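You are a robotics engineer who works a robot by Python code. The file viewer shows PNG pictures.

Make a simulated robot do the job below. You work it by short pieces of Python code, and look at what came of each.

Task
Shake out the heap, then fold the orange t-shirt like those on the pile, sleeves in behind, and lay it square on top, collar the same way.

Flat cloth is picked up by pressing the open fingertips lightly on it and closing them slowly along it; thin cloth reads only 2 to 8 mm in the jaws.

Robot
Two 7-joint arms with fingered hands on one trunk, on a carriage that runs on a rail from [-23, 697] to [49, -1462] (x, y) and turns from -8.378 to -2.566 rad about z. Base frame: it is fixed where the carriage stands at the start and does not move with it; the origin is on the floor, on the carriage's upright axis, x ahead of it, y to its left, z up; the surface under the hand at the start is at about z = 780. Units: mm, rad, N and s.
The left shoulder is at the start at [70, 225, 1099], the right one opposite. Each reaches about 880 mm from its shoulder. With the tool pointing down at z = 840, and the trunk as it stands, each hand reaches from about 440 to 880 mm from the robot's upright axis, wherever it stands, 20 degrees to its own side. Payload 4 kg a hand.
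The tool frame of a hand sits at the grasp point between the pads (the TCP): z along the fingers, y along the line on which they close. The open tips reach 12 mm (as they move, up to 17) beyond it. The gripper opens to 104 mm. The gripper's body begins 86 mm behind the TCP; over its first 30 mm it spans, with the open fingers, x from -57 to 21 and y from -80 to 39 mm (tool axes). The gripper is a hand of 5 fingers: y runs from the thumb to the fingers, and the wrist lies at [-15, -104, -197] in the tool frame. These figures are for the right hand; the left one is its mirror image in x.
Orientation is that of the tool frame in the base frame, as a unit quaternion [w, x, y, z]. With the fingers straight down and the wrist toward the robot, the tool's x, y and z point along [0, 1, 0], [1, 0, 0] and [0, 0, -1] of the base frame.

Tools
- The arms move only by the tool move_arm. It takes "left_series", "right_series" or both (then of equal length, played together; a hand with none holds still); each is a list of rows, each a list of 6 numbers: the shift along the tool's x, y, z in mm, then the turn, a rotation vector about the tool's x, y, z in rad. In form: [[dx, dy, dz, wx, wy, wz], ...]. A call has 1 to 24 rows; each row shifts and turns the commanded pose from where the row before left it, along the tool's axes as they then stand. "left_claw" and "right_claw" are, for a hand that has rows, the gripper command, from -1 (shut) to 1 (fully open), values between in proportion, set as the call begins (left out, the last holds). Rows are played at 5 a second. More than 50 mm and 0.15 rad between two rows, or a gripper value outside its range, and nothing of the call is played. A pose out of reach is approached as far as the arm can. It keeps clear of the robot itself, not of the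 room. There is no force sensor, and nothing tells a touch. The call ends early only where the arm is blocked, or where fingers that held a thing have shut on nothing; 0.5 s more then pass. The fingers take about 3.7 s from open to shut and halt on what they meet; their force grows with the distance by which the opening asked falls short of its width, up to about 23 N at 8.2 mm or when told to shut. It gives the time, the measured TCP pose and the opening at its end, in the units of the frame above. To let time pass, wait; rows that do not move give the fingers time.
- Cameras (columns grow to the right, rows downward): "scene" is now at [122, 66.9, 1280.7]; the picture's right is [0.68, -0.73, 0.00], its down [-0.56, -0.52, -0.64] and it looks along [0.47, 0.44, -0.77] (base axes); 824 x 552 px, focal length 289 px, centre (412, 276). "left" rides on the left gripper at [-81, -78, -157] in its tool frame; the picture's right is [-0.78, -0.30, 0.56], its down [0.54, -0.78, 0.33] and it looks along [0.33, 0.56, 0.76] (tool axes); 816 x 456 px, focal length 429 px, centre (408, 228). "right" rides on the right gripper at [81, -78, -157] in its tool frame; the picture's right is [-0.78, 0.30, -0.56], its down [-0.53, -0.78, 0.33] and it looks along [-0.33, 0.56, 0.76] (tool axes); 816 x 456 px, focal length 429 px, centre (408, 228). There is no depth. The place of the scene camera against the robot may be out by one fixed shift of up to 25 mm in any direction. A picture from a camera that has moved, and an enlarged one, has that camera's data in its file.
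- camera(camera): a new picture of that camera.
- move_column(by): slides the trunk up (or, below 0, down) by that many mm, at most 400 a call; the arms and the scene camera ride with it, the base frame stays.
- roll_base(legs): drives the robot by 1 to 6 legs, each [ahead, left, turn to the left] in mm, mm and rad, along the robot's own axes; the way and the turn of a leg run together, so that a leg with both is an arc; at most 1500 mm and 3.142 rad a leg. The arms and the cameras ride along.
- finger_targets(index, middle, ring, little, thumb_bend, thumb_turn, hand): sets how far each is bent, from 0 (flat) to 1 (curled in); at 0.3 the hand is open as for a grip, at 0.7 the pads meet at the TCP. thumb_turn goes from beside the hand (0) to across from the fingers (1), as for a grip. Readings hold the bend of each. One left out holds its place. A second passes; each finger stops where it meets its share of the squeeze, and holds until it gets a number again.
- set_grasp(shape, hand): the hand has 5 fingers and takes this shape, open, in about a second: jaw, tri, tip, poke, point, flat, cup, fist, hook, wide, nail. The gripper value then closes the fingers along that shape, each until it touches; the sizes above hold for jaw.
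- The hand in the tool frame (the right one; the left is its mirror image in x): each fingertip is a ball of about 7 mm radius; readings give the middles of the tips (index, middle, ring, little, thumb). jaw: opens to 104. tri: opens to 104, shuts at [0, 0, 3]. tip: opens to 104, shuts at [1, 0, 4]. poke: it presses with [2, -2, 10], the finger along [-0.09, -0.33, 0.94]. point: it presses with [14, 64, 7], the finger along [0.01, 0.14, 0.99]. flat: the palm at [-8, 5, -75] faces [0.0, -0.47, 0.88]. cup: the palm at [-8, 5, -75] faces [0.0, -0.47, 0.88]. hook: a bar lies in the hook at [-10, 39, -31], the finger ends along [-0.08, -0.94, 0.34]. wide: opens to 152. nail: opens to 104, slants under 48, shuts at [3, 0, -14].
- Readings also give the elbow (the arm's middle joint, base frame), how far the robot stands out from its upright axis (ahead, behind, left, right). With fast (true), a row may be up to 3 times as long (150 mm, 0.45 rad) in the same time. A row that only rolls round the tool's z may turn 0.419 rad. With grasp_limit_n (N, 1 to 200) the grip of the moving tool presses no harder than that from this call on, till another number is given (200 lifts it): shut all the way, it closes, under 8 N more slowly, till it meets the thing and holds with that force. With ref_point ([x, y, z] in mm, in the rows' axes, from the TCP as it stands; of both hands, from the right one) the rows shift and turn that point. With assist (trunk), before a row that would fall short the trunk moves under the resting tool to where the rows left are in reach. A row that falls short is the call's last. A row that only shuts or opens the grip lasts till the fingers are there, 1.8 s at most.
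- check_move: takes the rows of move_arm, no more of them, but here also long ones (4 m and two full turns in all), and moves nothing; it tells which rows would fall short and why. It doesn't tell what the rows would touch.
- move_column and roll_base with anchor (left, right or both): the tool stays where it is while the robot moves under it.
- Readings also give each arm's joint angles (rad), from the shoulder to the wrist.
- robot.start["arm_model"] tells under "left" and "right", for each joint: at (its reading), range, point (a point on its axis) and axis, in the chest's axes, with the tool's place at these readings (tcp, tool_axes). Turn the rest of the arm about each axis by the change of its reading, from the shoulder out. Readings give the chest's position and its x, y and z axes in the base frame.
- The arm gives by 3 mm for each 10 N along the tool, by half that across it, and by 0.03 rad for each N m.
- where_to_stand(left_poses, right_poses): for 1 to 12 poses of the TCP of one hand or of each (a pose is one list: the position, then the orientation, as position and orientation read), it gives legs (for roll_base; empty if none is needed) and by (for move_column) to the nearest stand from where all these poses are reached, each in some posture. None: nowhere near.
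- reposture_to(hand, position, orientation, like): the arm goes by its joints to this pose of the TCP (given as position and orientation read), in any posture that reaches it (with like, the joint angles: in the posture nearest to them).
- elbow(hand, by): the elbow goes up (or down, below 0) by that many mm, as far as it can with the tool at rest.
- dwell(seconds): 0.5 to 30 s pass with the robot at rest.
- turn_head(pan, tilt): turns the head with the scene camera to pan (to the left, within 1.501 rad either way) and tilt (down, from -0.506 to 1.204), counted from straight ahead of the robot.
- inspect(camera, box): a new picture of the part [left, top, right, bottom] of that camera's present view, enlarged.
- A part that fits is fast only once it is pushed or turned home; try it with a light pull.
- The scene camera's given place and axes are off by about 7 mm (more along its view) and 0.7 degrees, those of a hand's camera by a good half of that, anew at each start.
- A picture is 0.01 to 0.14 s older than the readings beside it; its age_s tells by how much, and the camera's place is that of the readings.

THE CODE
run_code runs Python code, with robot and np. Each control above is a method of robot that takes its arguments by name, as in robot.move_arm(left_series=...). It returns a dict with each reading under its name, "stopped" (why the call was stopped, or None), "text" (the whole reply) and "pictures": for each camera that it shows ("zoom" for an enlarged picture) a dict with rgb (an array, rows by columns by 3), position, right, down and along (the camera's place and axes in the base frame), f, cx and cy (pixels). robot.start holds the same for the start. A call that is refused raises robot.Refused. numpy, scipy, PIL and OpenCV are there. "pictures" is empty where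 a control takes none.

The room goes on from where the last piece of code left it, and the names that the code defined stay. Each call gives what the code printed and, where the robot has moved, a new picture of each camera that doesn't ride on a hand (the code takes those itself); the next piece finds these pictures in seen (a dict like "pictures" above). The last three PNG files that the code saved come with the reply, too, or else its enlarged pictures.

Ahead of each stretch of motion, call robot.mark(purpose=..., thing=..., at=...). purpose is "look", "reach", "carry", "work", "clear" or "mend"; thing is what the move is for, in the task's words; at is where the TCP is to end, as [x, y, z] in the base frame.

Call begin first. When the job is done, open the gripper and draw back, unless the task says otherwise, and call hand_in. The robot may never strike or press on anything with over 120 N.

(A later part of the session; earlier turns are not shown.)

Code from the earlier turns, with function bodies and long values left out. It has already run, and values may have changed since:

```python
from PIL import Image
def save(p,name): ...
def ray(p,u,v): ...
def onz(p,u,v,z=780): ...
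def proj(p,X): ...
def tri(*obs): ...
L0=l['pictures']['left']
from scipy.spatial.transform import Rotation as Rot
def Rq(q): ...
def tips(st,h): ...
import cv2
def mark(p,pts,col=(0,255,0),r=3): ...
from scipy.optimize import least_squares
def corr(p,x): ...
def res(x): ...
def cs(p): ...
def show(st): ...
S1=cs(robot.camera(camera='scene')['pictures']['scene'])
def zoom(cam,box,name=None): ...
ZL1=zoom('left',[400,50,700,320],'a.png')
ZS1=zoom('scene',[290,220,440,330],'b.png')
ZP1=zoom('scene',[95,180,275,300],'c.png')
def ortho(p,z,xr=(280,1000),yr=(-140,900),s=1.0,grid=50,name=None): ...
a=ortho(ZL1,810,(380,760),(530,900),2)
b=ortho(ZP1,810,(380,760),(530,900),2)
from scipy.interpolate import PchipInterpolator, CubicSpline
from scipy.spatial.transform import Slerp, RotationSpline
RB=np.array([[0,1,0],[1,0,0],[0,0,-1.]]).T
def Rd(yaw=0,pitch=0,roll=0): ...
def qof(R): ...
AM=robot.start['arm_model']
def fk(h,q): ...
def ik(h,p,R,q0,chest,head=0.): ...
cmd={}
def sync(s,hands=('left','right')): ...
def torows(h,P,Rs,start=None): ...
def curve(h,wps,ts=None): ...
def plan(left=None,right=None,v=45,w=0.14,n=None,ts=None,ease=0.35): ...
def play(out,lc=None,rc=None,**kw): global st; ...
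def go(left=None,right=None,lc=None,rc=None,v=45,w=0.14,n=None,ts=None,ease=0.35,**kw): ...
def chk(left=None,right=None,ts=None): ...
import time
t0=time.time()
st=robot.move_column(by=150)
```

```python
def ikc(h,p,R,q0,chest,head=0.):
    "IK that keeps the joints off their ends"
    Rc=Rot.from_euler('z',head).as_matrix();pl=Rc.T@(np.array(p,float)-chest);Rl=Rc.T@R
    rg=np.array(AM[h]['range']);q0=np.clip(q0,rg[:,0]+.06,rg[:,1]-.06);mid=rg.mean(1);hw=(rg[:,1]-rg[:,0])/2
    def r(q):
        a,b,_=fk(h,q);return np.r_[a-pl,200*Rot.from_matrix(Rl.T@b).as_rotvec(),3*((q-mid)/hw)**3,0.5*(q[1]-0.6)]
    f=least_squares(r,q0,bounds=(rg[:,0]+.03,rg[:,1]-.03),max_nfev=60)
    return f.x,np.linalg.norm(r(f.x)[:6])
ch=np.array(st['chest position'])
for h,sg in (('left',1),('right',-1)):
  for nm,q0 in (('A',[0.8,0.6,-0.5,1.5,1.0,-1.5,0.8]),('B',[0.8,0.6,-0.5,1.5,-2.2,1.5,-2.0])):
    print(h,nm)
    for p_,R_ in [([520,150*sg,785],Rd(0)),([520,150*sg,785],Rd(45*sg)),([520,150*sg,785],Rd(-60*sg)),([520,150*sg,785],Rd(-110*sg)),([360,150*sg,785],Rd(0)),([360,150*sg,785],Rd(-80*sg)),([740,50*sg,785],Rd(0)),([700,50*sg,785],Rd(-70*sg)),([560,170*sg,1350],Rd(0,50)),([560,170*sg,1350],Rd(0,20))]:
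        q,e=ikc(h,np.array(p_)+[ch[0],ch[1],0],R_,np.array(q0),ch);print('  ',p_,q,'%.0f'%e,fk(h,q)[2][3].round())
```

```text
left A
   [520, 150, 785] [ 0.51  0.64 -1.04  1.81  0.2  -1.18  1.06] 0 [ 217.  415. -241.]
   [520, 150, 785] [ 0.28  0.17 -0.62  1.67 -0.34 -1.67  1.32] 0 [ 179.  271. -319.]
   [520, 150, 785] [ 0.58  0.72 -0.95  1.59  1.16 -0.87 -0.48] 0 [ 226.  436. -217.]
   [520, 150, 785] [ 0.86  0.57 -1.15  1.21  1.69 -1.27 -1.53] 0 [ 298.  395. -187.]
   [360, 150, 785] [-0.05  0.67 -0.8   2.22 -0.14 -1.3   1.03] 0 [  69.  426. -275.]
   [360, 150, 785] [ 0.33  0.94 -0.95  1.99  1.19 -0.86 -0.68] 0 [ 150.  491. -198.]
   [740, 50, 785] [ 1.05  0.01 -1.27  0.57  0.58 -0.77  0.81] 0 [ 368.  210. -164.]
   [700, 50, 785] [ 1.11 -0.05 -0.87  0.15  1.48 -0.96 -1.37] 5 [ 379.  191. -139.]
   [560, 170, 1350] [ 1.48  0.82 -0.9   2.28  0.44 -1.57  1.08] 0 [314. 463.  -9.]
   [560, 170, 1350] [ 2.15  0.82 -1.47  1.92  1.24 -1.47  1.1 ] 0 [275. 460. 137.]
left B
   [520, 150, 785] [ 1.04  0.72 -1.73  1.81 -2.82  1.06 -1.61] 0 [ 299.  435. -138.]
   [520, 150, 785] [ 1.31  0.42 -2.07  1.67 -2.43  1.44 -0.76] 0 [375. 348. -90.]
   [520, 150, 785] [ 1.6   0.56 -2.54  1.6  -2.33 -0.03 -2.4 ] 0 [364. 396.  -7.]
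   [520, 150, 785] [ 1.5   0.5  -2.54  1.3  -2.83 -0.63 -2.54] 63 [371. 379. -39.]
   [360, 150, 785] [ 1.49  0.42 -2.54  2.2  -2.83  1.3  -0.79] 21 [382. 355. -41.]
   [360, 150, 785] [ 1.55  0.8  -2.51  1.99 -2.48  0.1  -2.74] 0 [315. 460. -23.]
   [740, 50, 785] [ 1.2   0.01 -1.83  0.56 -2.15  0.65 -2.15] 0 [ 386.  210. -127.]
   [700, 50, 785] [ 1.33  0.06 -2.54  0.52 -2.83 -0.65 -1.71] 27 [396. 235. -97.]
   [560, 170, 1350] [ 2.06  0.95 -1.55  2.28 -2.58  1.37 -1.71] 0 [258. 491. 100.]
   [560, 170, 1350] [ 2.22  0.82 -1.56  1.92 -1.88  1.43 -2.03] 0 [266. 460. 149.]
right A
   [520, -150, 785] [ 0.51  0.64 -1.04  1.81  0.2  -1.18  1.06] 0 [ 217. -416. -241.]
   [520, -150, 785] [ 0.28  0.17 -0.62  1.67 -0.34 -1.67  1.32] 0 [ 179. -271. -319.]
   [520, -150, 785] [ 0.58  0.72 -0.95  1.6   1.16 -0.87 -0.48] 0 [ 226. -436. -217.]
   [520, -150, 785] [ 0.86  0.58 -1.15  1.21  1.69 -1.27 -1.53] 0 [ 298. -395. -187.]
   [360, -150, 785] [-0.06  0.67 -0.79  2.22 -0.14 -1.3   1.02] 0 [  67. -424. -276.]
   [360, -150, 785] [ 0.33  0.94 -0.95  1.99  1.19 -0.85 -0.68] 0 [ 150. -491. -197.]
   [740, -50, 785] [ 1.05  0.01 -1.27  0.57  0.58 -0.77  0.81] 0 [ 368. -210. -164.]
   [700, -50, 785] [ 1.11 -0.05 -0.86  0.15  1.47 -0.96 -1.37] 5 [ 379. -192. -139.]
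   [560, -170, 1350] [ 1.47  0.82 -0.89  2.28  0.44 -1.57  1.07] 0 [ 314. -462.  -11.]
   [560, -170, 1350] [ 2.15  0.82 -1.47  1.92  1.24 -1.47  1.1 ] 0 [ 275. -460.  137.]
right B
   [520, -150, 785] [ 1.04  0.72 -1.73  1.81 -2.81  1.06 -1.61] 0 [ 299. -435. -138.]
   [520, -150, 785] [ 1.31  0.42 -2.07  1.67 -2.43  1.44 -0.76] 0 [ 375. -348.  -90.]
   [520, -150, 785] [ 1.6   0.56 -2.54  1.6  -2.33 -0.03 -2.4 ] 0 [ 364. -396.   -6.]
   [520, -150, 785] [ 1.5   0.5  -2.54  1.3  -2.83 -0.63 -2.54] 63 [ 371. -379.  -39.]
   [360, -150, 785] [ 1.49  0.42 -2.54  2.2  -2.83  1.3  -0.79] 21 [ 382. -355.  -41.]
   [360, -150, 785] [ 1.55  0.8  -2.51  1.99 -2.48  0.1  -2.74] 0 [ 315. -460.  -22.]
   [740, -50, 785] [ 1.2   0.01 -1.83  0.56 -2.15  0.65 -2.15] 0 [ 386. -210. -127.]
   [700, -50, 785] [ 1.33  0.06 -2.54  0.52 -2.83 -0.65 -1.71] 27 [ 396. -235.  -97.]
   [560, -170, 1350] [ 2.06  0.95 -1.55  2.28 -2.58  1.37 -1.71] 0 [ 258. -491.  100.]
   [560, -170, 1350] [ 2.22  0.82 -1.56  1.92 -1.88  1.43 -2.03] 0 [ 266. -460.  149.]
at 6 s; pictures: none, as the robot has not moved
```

```python
QA=np.array([0.8,0.6,-0.5,1.5,1.0,-1.5,0.8])
def repost(h,p,R):
    global st
    q,e=ikc(h,p,R,QA,np.array(st['chest position']),st['robot x, y, heading'][2]);print(q,e)
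    st=robot.reposture_to(hand=h,position=[float(x) for x in p],orientation=qof(R),like=[float(x) for x in q]);sync(st,[h])
    print(st['stopped'],st[h+'_position'],st[h+'_joint angles'],st['time'])
robot.mark(purpose='reach',thing='the orange t-shirt',at=[520,20,1130])
repost('right',[520,20,1130],Rd(20,30))
robot.mark(purpose='reach',thing='a corner of the orange t-shirt',at=[490,455,920])
repost('left',[490,455,920],Rd(15))
def cam(c,name=None):
    p=robot.camera(camera=c)['pictures'][c]
    if c=='scene':p=cs(p)
    if name: save(p,name)
    return p
L2=cam('left','l.png');R2=cam('right','r.png');S2=cam('scene')
```

```text
[ 0.63  1.23 -0.52  2.34  0.75 -0.9   0.75] 0.04678341274094183
None [520.0, 20.0, 1130.0] [0.635, 1.22, -0.522, 2.334, 0.752, -0.901, 0.74] 10.5
[ 1.06  0.93 -1.43  2.14  0.53 -1.46  1.52] 0.029177837150051022
None [490.5, 454.4, 920.4] [1.042, 0.937, -1.401, 2.15, 0.522, -1.461, 1.517] 15.2
at 15 s; pictures: scene, l.png, r.png
```

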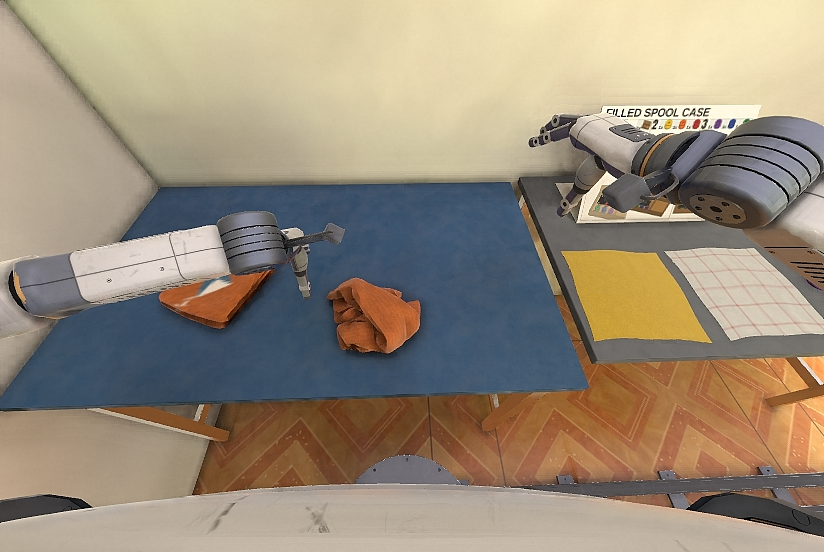

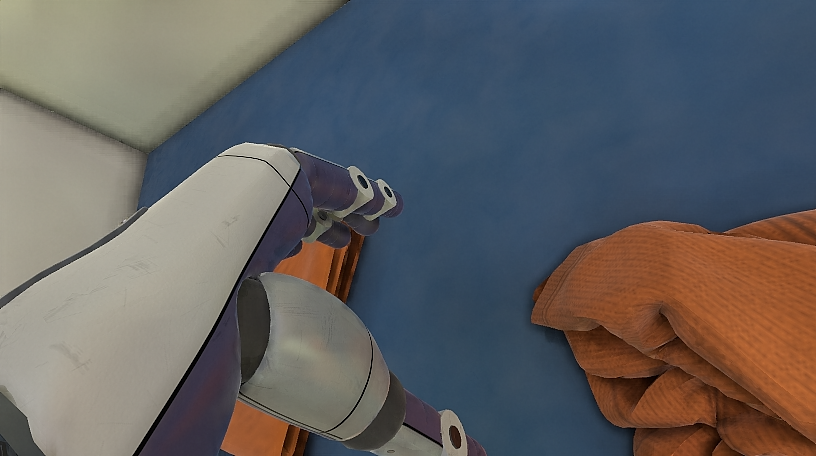

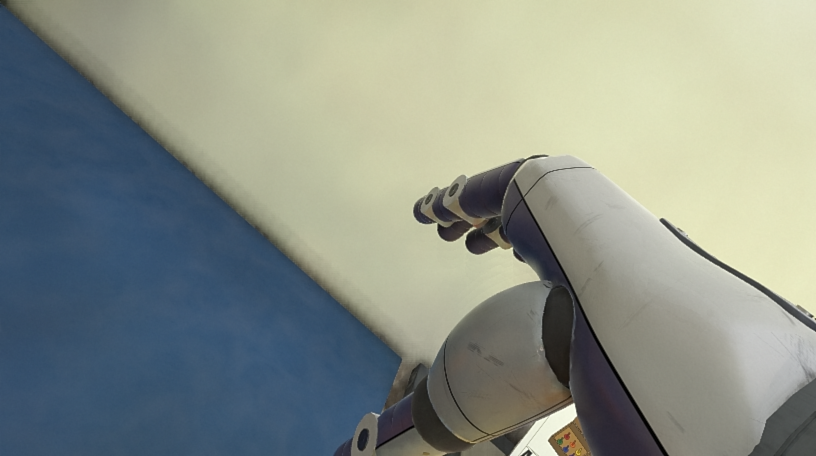

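```python
ZL2=zoom('left',[500,200,760,400],'a.png')
ZS2=zoom('scene',[310,265,430,360],'b.png')
print(tri((L2,532,323),(L0,586,228),(ZS1,134,200)))
print(tri((L2,532,323),(ZS1,134,200)))
print(tri((L2,661,309),(L0,662,170),(ZS1,283,110)))
print(tri((L2,601,326),(L0,637,196),(ZS1,213,143)))
```

```text
(array([500.13, 441.52, 795.41]), [1.4, 1.1, 2.1])
(array([501.68, 443.16, 792.46]), [1.5, 1.5])
(array([477.86, 364.76, 871.28]), [1.3, 1.6, 0.9])
(array([477.08, 391.49, 855.69]), [2.1, 1.9, 1.7])
at 15 s; pictures: a.png, b.png
```

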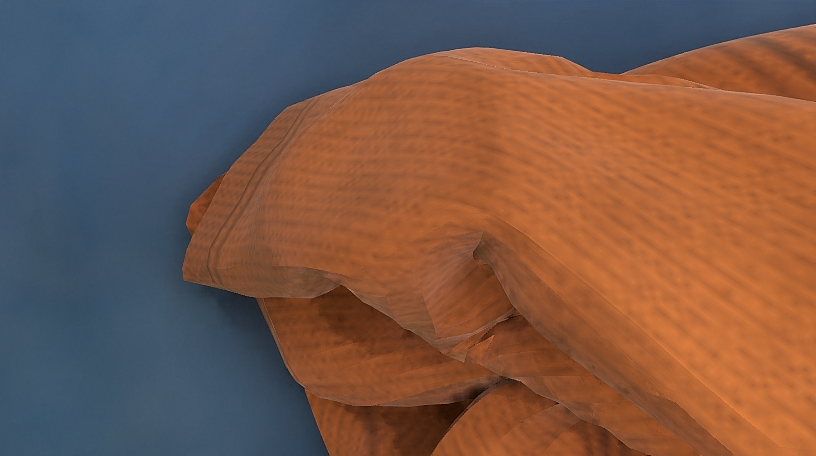

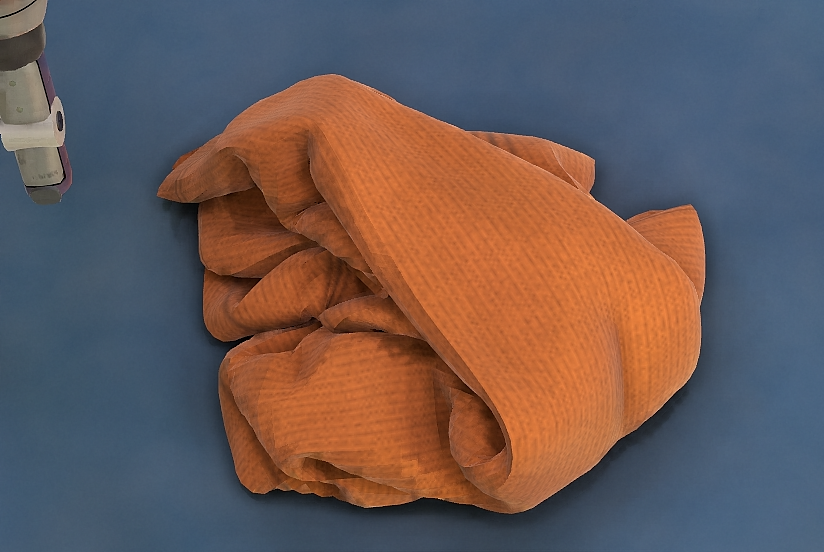

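```python
for uv in [(258,298),(303,388),(360,406)]: print(onz(ZL2,*uv,795))
print(tri((ZL2,303,388),(ZS2,203,263)))
print(tri((ZL2,187,222),(ZS2,176,165)),tri((ZL2,288,107),(ZS2,225,131)))
def tipsat(h,p,R,op=1.0):
    o=np.array([[6,59,3],[-11,59,4],[-28,60,0],[-43,57,-19],[0,-60,2.]]);s=np.array([[6,7,4],[-11,7,4],[-27,8,0],[-42,10,-12],[0,-8,3.]])
    T=s+(o-s)*op
    if h=='left':T[:,0]*=-1
    return np.array(p)+T@R.T
def drawg(p,h,pos,R,op=1.0,im=None):
    im=p['rgb'].copy() if im is None else im
    for T,c in ((tipsat(h,pos,R,op),(0,255,0)),(tipsat(h,pos,R,0),(255,255,0))):
        for X in T[[0,1,2,4]]:
            u,v=proj(p,X);rr=7*p['f']/((X-p['position'])@p['along']);cv2.circle(im,(int(u),int(v)),int(rr),c,1)
    return im
G=([517,424,800],Rd(-15,0,-10))
Image.fromarray(drawg(ZL2,'left',*G,0.8)).save('a.png');Image.fromarray(drawg(ZS2,'left',*G,0.8)).save('b.png')
print(tipsat('left',*G,0.8))
```

```text
[492.4  421.69 795.  ]
[467.5  415.96 795.  ]
[461.18 403.4  795.  ]
(array([467.5 , 419.04, 791.37]), [2.3, 2.3])
(array([522.03, 442.13, 780.6 ]), [1.6, 1.6]) (array([540.5 , 411.93, 788.56]), [12.1, 12.1])
[[562.27 405.18 797.89]
 [566.57 421.21 794.15]
 [572.   437.61 795.17]
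 [574.68 455.35 809.9 ]
 [468.99 436.47 797.83]]
at 15 s; pictures: a.png, b.png
```

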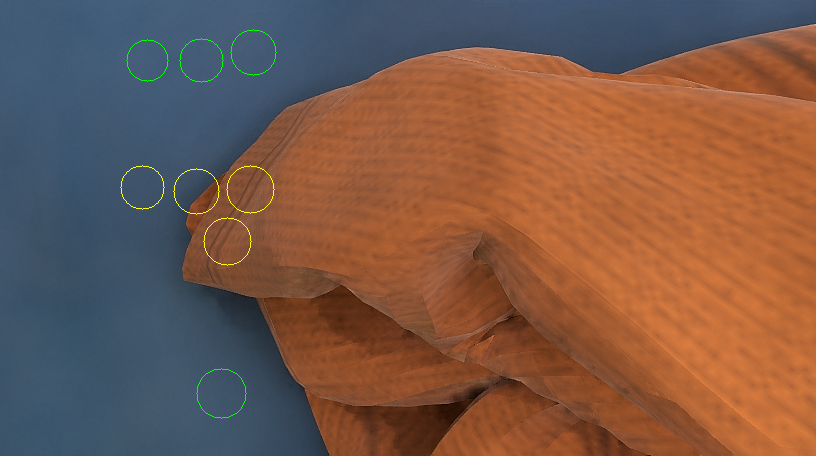

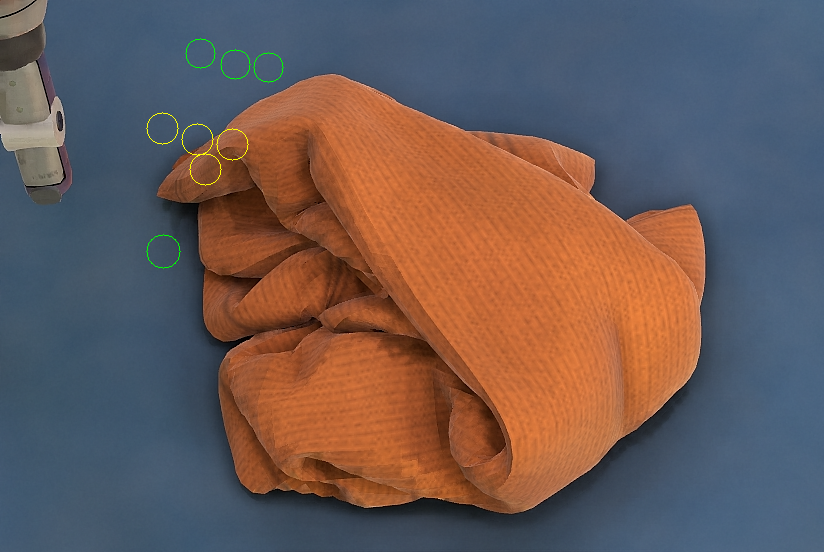

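```python
G=(np.array([513,420,806.]),Rd(-15,0,-10))
robot.mark(purpose='reach',thing='a corner of the orange t-shirt',at=list(G[0]))
go(left=[(G[0]+[0,12,50],G[1]),G],lc=0.6,v=30)
L3=cam('left','a.png')
def hold(n,hands,lc=None,rc=None,**kw):
    return play({h:(np.array([cmd[h][0]]*n),np.array([cmd[h][1]]*n)) for h in hands},lc,rc,**kw)
hold(2,['left'],lc=-1)
print(st['left_bend'])
L4=cam('left','b.png')
```

```text
left [511.4, 421.6, 805.1] err [-1.6  1.6 -0.9] ang 0.011 grip 83.1 rows 7 chest z 1248.4 t 17.3
left [511.7, 421.6, 805.4] err [-1.3  1.6 -0.6] ang 0.010 grip 0.0 rows 2 chest z 1248.4 t 21.4
[0.7, 0.71, 0.72, 0.46, 0.7, 1.0]
at 21 s; pictures: scene, a.png, b.png
```

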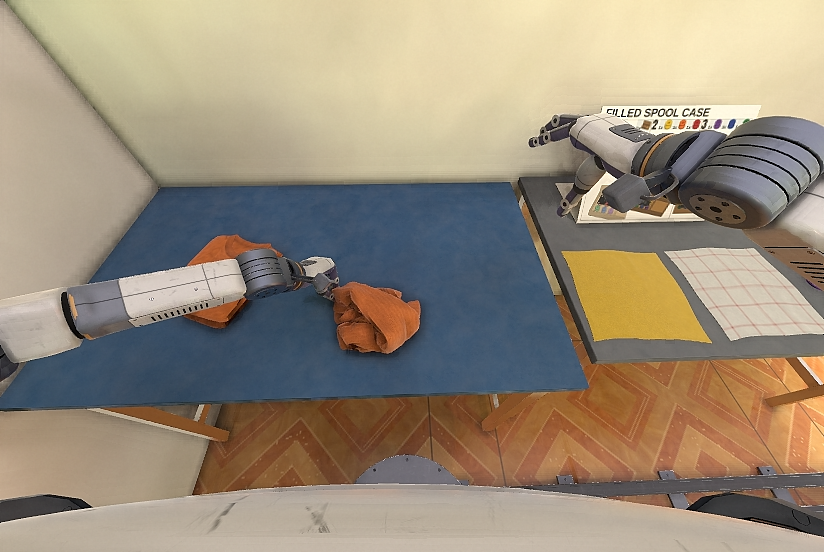

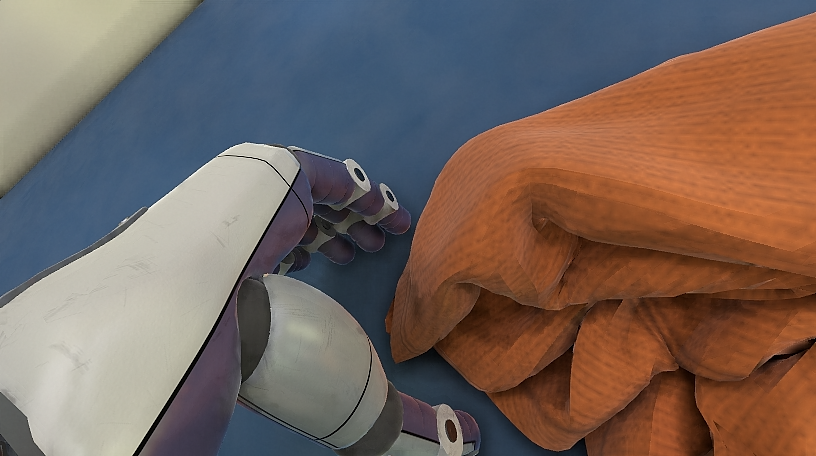

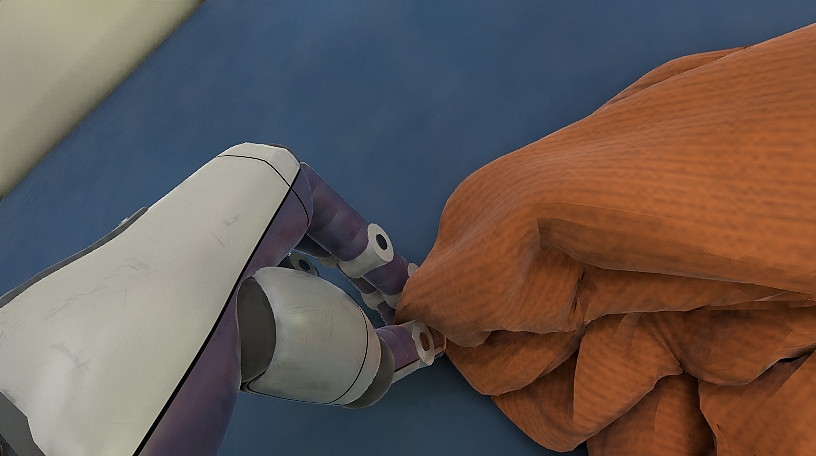

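```python
robot.mark(purpose='work',thing='lift the orange t-shirt to shake it out',at=[525,400,960])
go(left=[([525,400,960],Rd(-20,10,-10))],v=30)
L4=cam('left','b.png')
```

```text
left [524.4, 400.9, 959.3] err [-0.6  0.9 -0.7] ang 0.010 grip 0.0 rows 7 chest z 1249.1 t 23.4
at 24 s; pictures: scene, b.png
```

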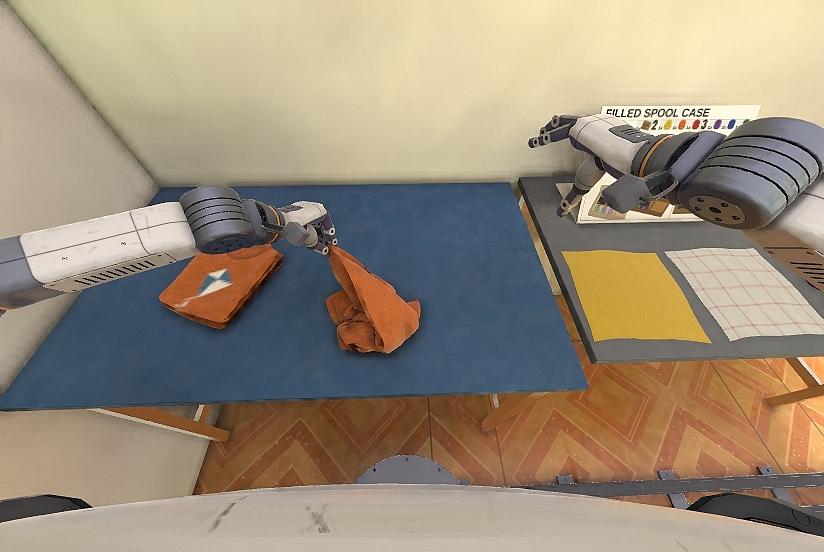

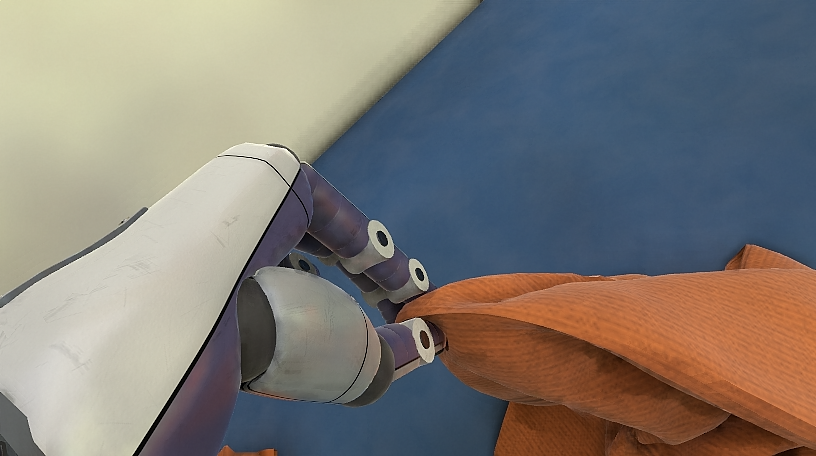

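```python
W=[([545,360,1200],Rd(-28,30,-10)),([560,330,1480],Rd(-35,50,-10))]
chk(left=W)
robot.mark(purpose='work',thing='lift the orange t-shirt to shake it out',at=W[-1][0])
go(left=W,v=42)
st=robot.turn_head(pan=0.0,tilt=0.6)
L5=cam('left','b.png');R5=cam('right','c.png');S5=cam('scene');show(st)
```

```text
every row is in reach
left fingertips at the last pose, as now bent (base frame): [[561.0, 320.0, 1479.0], [569.0, 331.0, 1476.0], [580.0, 347.0, 1476.0], [605.0, 351.0, 1512.0], [558.0, 330.0, 1468.0]]
left [561.4, 327.7, 1479.5] err [ 1.4 -2.3 -0.5] ang 0.006 grip 0.0 rows 17 chest z 1249.6 t 27.6
time 28.9
stopped None
left_position [561.9, 327.7, 1479.0]
left_orientation [0.408, 0.819, 0.384, 0.122]
left_grip_width 0.0
right_position [520.2, 20.4, 1130.1]
right_orientation [0.15, 0.552, 0.793, 0.212]
right_grip_width 103.9
left_joint angles [1.808, 0.817, -0.998, 1.777, 1.4, -0.81, 0.541]
right_joint angles [0.635, 1.22, -0.524, 2.334, 0.75, -0.901, 0.74]
left_elbow [298.0, 707.0, 1318.0]
right_elbow [150.0, -295.0, 1158.0]
robot x, y, heading [-9.2, 247.2, 0.004]
chest position [-8.1, 245.8, 1249.5]
at 30 s; pictures: scene, b.png, c.png
```

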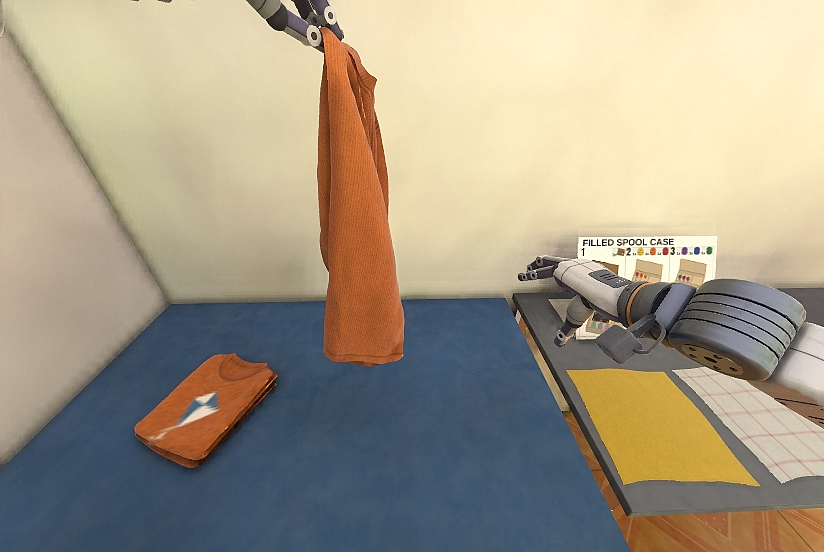

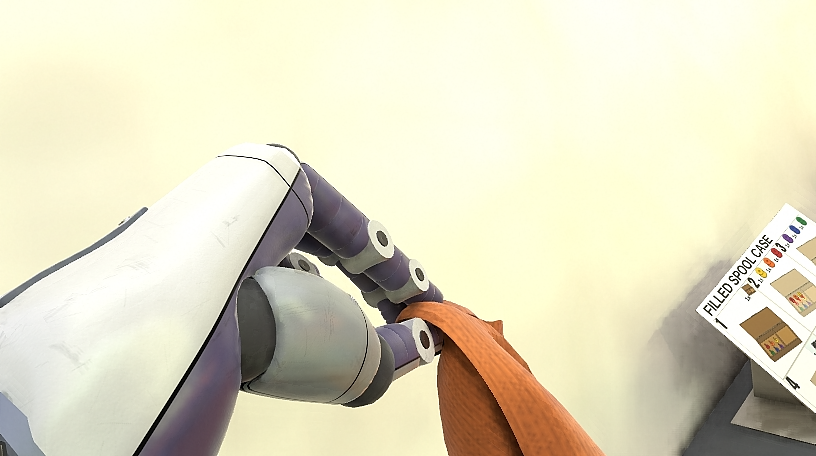

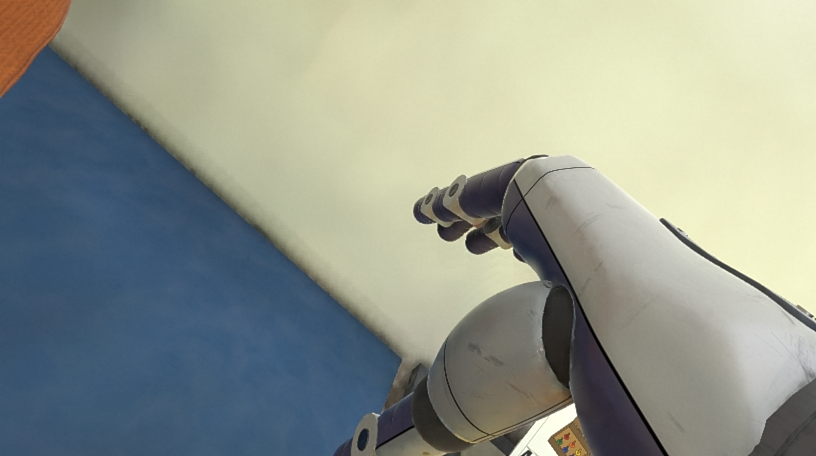

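```python
Za=zoom('scene',[270,10,440,150],'a.png');Zb=zoom('scene',[260,120,460,270],'b.png');Zc=zoom('scene',[280,250,460,380],'c.png')
def onx(p,u,v,x):
    o,d=ray(p,u,v); return o+d*(x-o[0])/d[0]
for uv in [(377,80),(345,45),(325,358),(403,358),(370,365),(320,250)]: print(uv,onx(S5,*uv,560))
```

```text
(377, 80) [ 560.    276.85 1441.61]
(345, 45) [ 560.    310.13 1473.58]
(325, 358) [560.   419.13 953.53]
(403, 358) [560.   253.81 952.39]
(370, 365) [560.   325.69 930.06]
(320, 250) [ 560.    383.49 1214.81]
at 30 s; pictures: a.png, b.png, c.png
```

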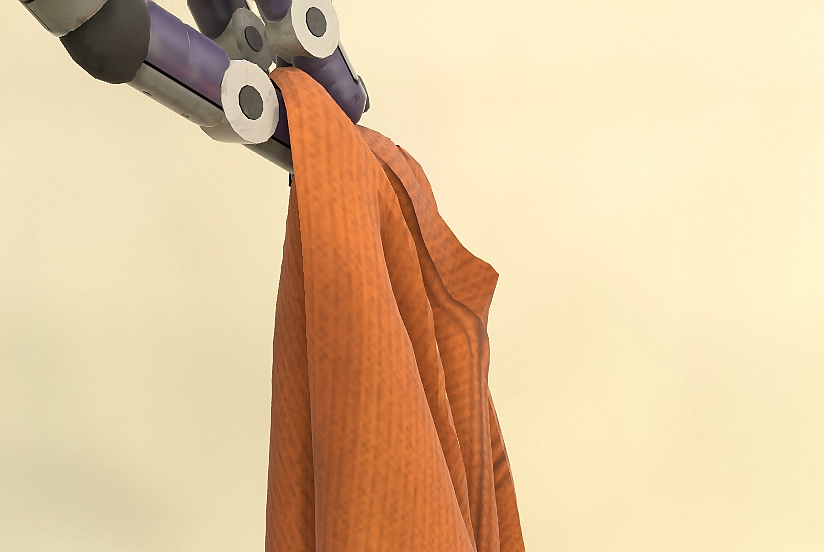

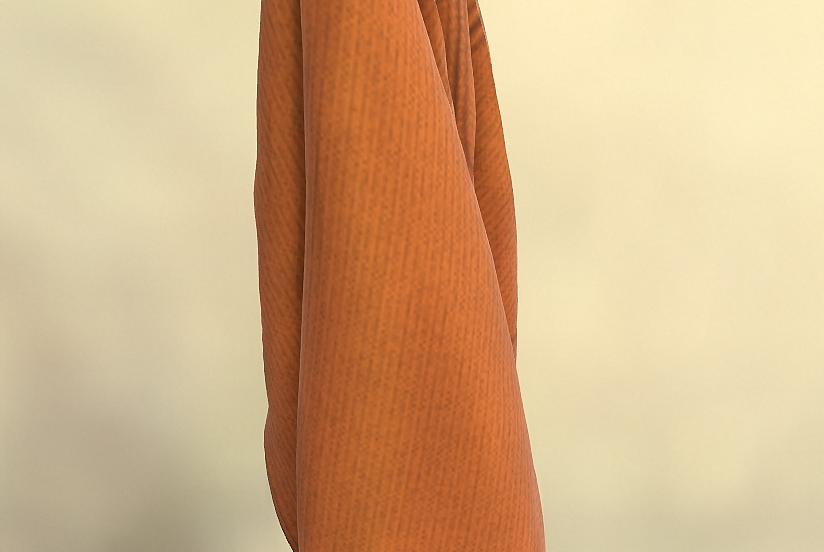

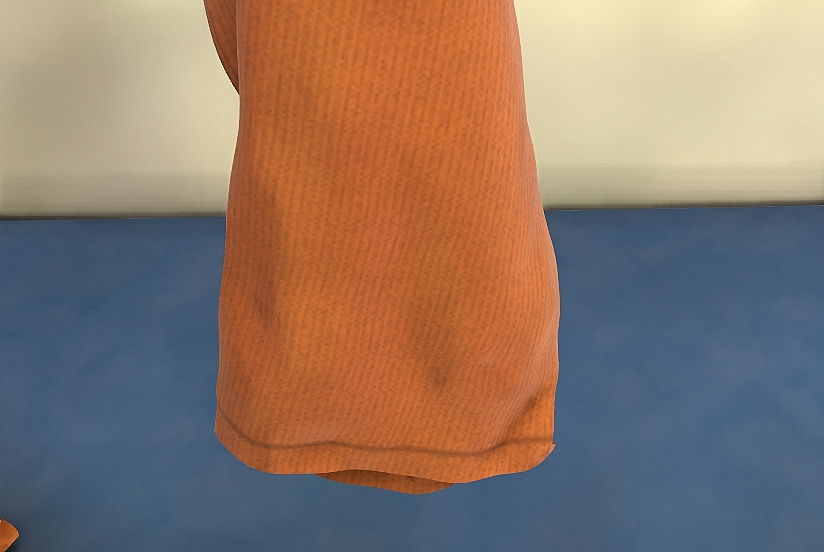

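```python
W=[([540,110,1300],Rd(75,45))]
chk(right=W)
robot.mark(purpose='reach',thing='the shoulder of the orange t-shirt',at=W[-1][0])
go(right=W)
R6=cam('right','a.png');S6=cam('scene');show(st)
```

```text
every row is in reach
right fingertips at the last pose, as now bent (base frame): [[546.0, 153.0, 1339.0], [563.0, 150.0, 1339.0], [579.0, 143.0, 1342.0], [589.0, 125.0, 1354.0], [530.0, 71.0, 1257.0]]
right [540.5, 110.1, 1300.1] err [0.5 0.1 0.1] ang 0.005 grip 103.9 rows 10 chest z 1249.5 t 32.2
time 32.2
stopped None
left_position [561.7, 327.8, 1478.9]
left_orientation [0.408, 0.819, 0.384, 0.122]
left_grip_width 0.0
right_position [540.5, 110.1, 1300.1]
right_orientation [0.05, 0.123, 0.916, 0.379]
right_grip_width 103.9
left_joint angles [1.808, 0.817, -0.998, 1.778, 1.4, -0.81, 0.541]
right_joint angles [1.096, 0.789, -0.468, 1.691, 2.059, -1.107, -0.572]
left_elbow [298.0, 707.0, 1318.0]
right_elbow [288.0, -214.0, 1153.0]
robot x, y, heading [-9.2, 247.2, 0.004]
chest position [-8.1, 245.9, 1249.5]
at 33 s; pictures: scene, a.png
```

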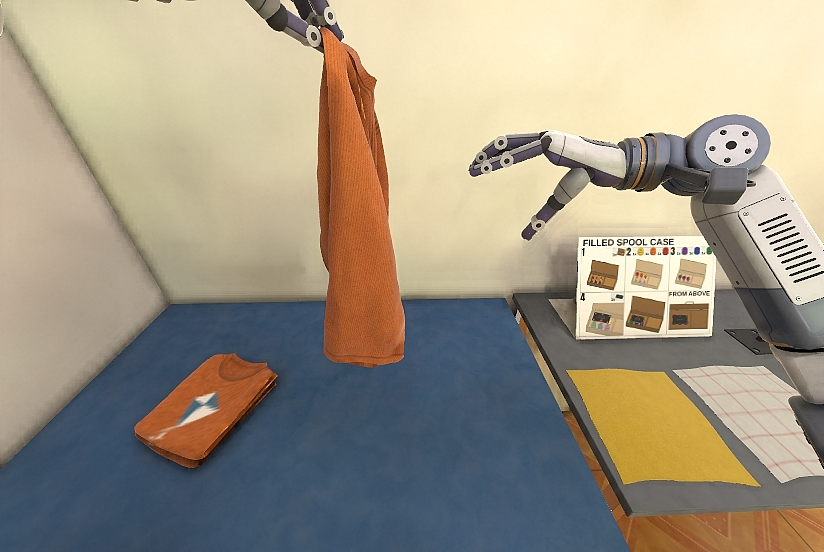

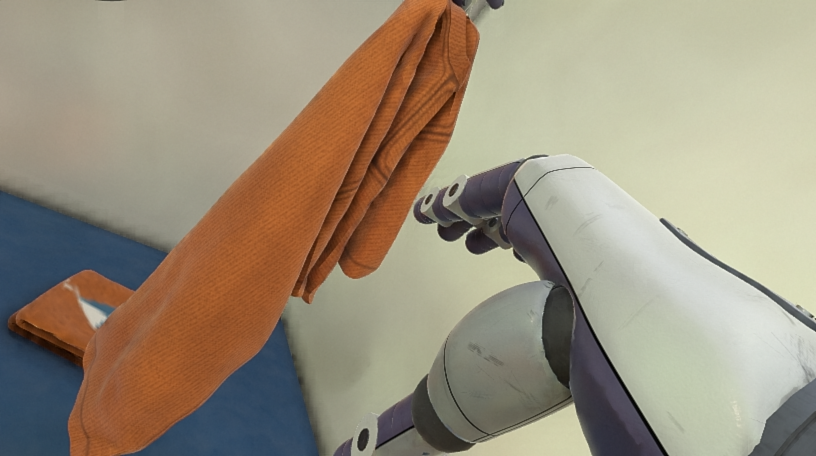

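```python
Zr1=zoom('right',[330,0,530,160],'a.png');Zr2=zoom('right',[250,130,470,320],'b.png');Zr3=zoom('right',[40,230,340,456],'c.png')
print(tri((R6,479,35),(S6,377,80)))
```

```text
(array([ 574.82,  276.19, 1447.93]), [6.9, 6.9])
at 33 s; pictures: a.png, b.png, c.png
```

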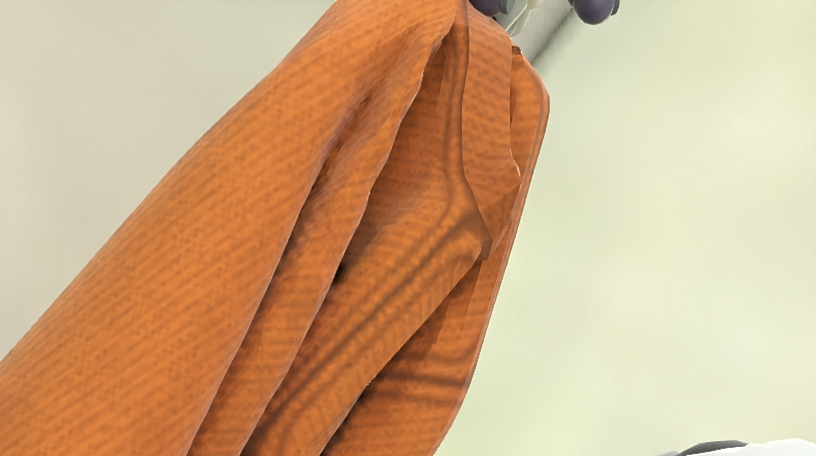

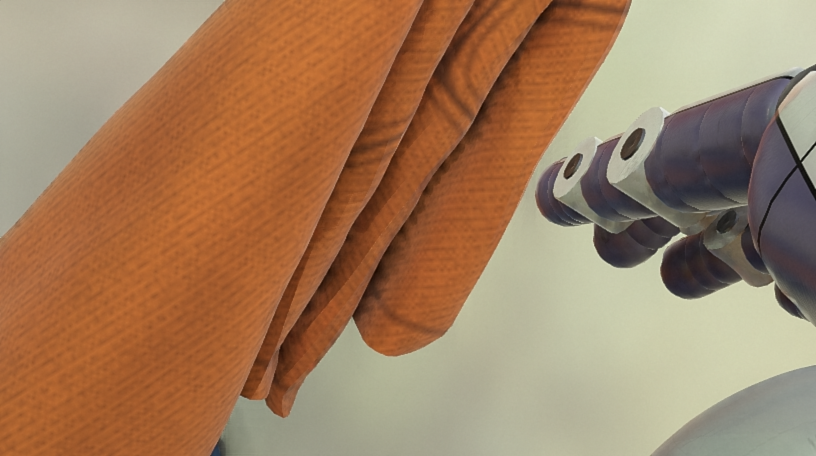

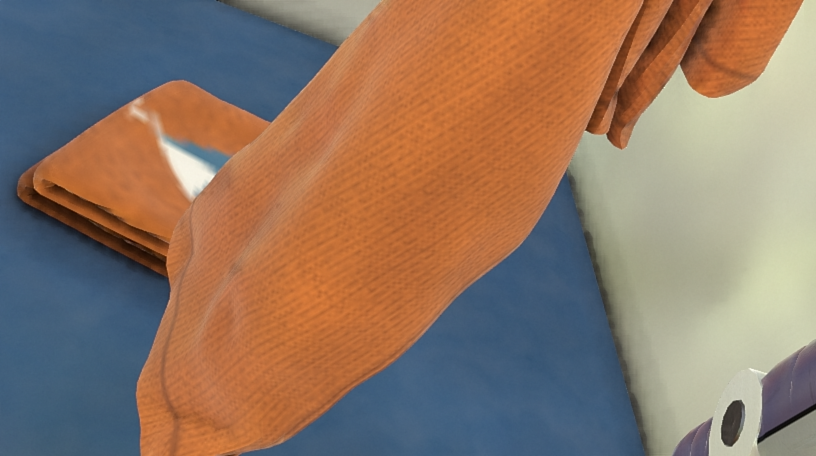

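```python
W=[([540,350,1480],Rd(-100,45,-10))]
chk(left=W)
q,e=ikc('left',W[0][0],W[0][1],np.array(st['left_joint angles']),np.array(st['chest position']));print(q,e)
print(tri((R6,308,303),(S6,385,235)))
```

```text
every row is in reach
left fingertips at the last pose, as now bent (base frame): [[534.0, 345.0, 1479.0], [548.0, 342.0, 1476.0], [567.0, 340.0, 1476.0], [581.0, 315.0, 1510.0], [542.0, 353.0, 1468.0]]
[ 1.77  0.27 -0.48  0.65  2.24 -1.84 -0.69] 0.08597325396667084
(array([ 601.57,  279.74, 1208.71]), [11.1, 11.1])
at 33 s; pictures: scene
```

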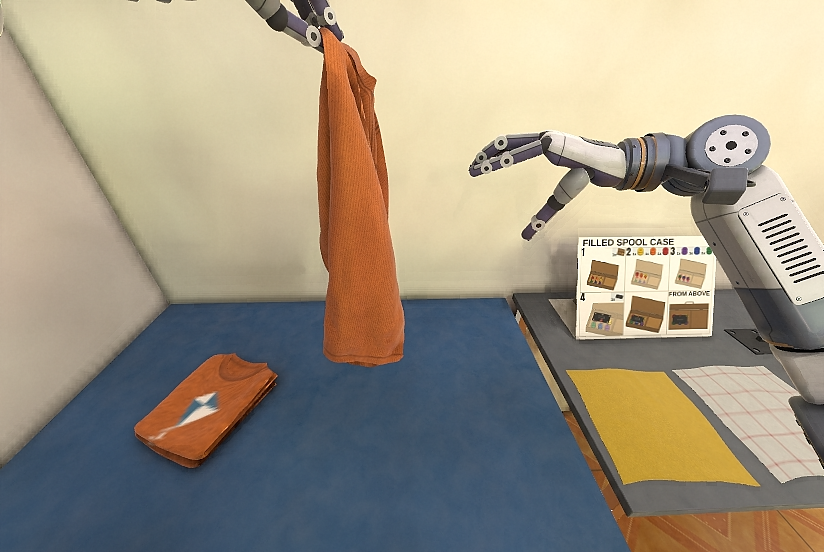

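```python
W=[([520,360,1480],Rd(-100,42,-10))]
robot.mark(purpose='work',thing='turn the orange t-shirt to bring its shoulder to the right hand',at=W[-1][0])
go(left=W,w=0.11)
st=robot.dwell(seconds=1.0)
R7=cam('right','a.png');S7=cam('scene');L7=cam('left')
Za=zoom('scene',[220,0,440,160],'b.png');Zb=zoom('scene',[220,130,460,300],'c.png')
```

```text
left [521.7, 357.6, 1478.6] err [ 1.7 -2.4 -1.4] ang 0.010 grip 0.0 rows 14 chest z 1249.8 t 36.4
at 38 s; pictures: scene, a.png, b.png, c.png
```

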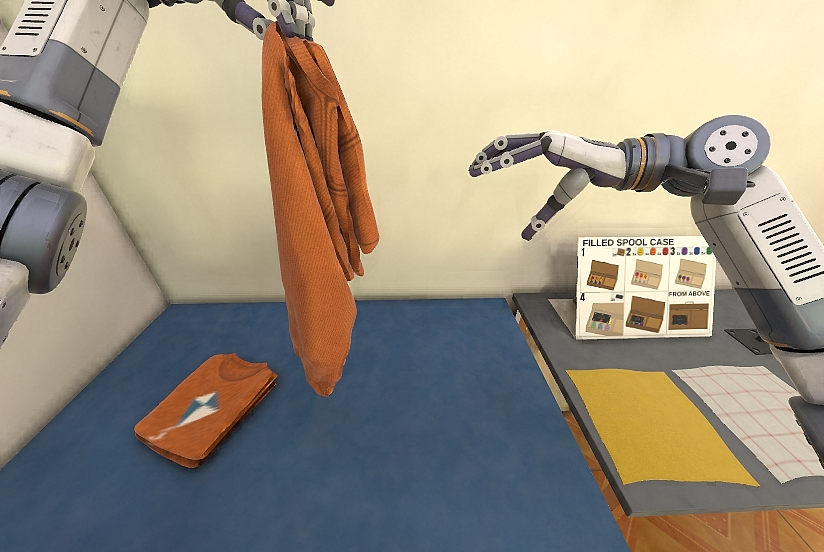

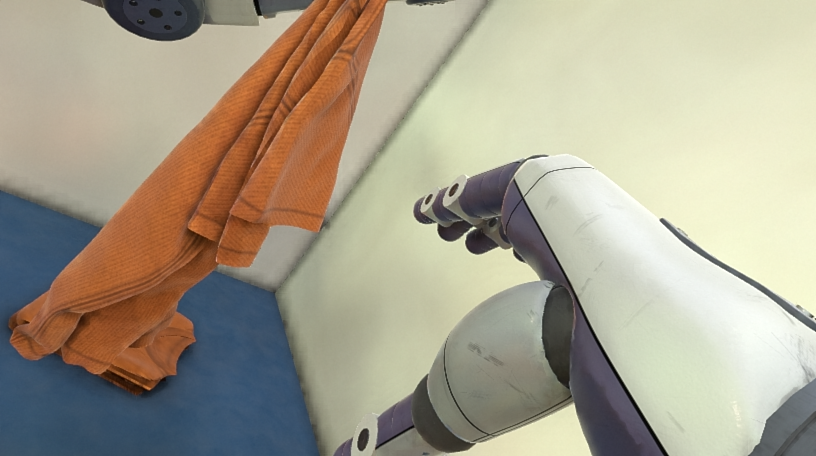

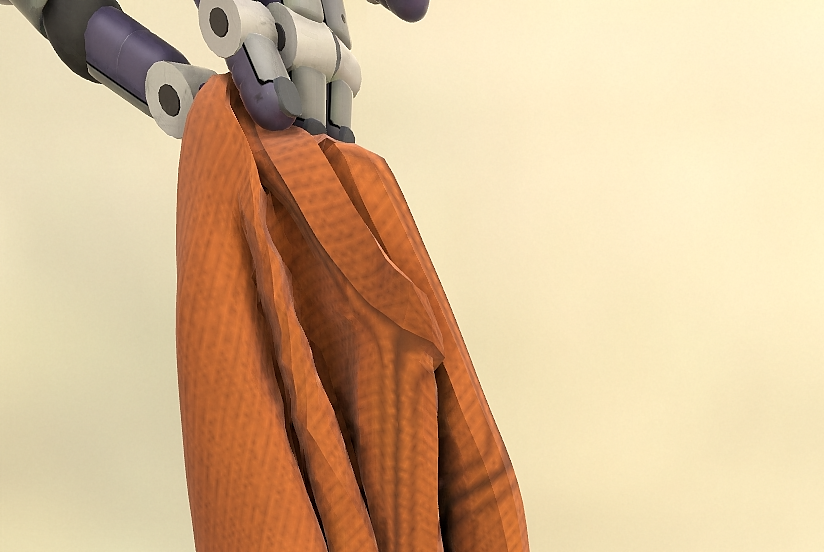

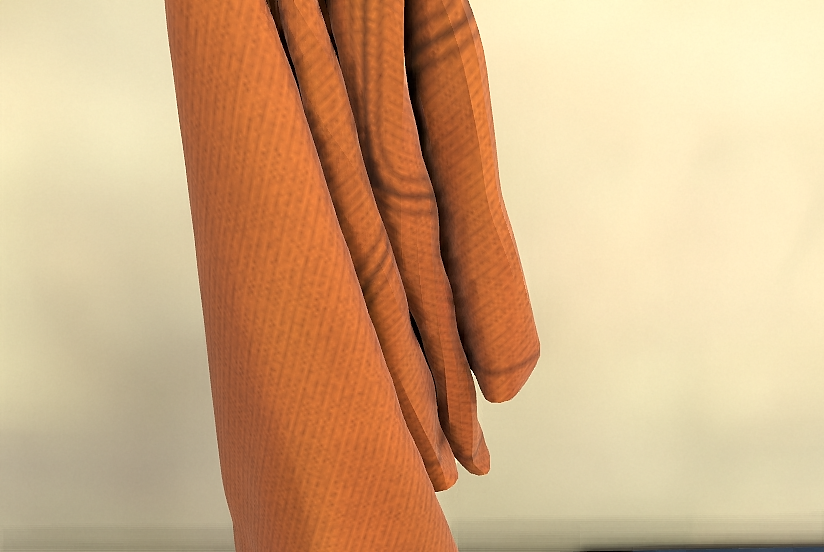

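```python
Zr1=zoom('right',[230,0,430,140],'a.png');Zr2=zoom('right',[150,110,400,290],'b.png');Zr3=zoom('right',[0,200,280,400],'c.png')
```

```text
at 38 s; pictures: a.png, b.png, c.png
```

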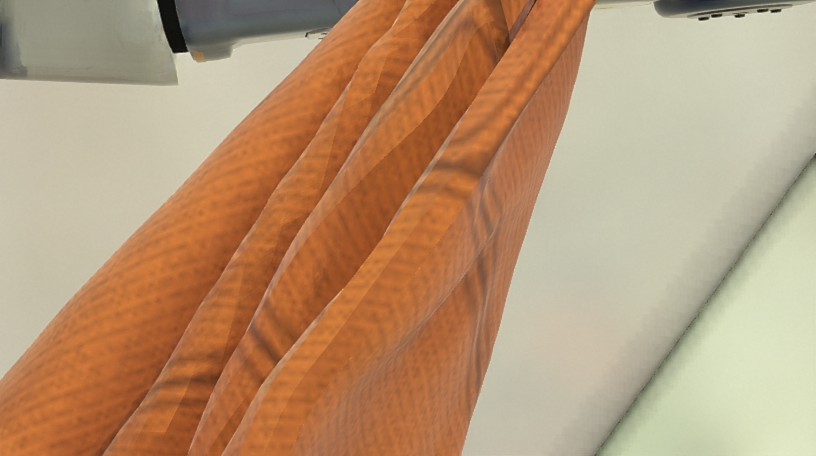

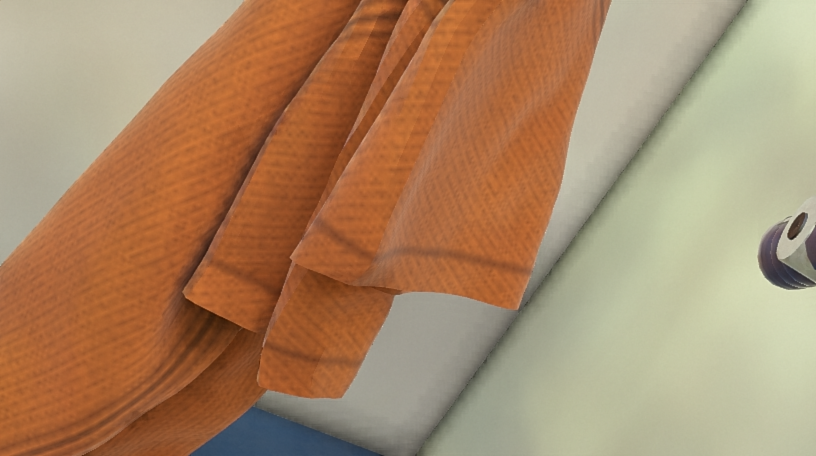

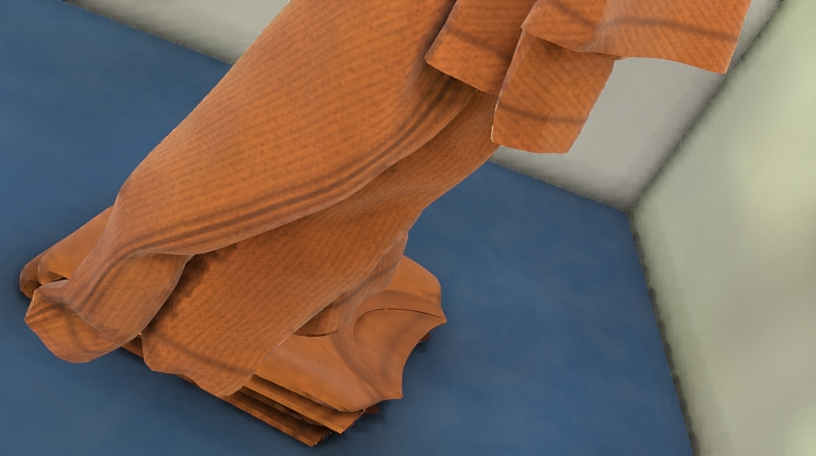

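```python
def rawzoom(box): return robot.inspect(camera='scene',box=box)['pictures']['zoom']
c1=rawzoom([450,120,570,260]);c2=rawzoom([230,0,370,70])
tr7=tips(st,'right');tl7=tips(st,'left')
Image.fromarray(mark(cs(c1),tr7,r=6)).save('a.png');Image.fromarray(mark(cs(c2),tl7,r=6)).save('b.png')
print([proj(cs(c1),X) for X in tr7],[proj(cs(c2),X) for X in tl7],c1['f'],c2['f'])
```

```text
[array([266.94, 211.04]), array([271.18, 198.42]), array([281.68, 180.9 ]), array([330.95, 137.84]), array([472.55, 453.7 ])] [array([349.17, 200.69]), array([395.53, 231.86]), array([440.07, 252.87]), array([579.75,  16.46]), array([327.69, 281.27])] 1139.1 1700.4
at 38 s; pictures: a.png, b.png
```

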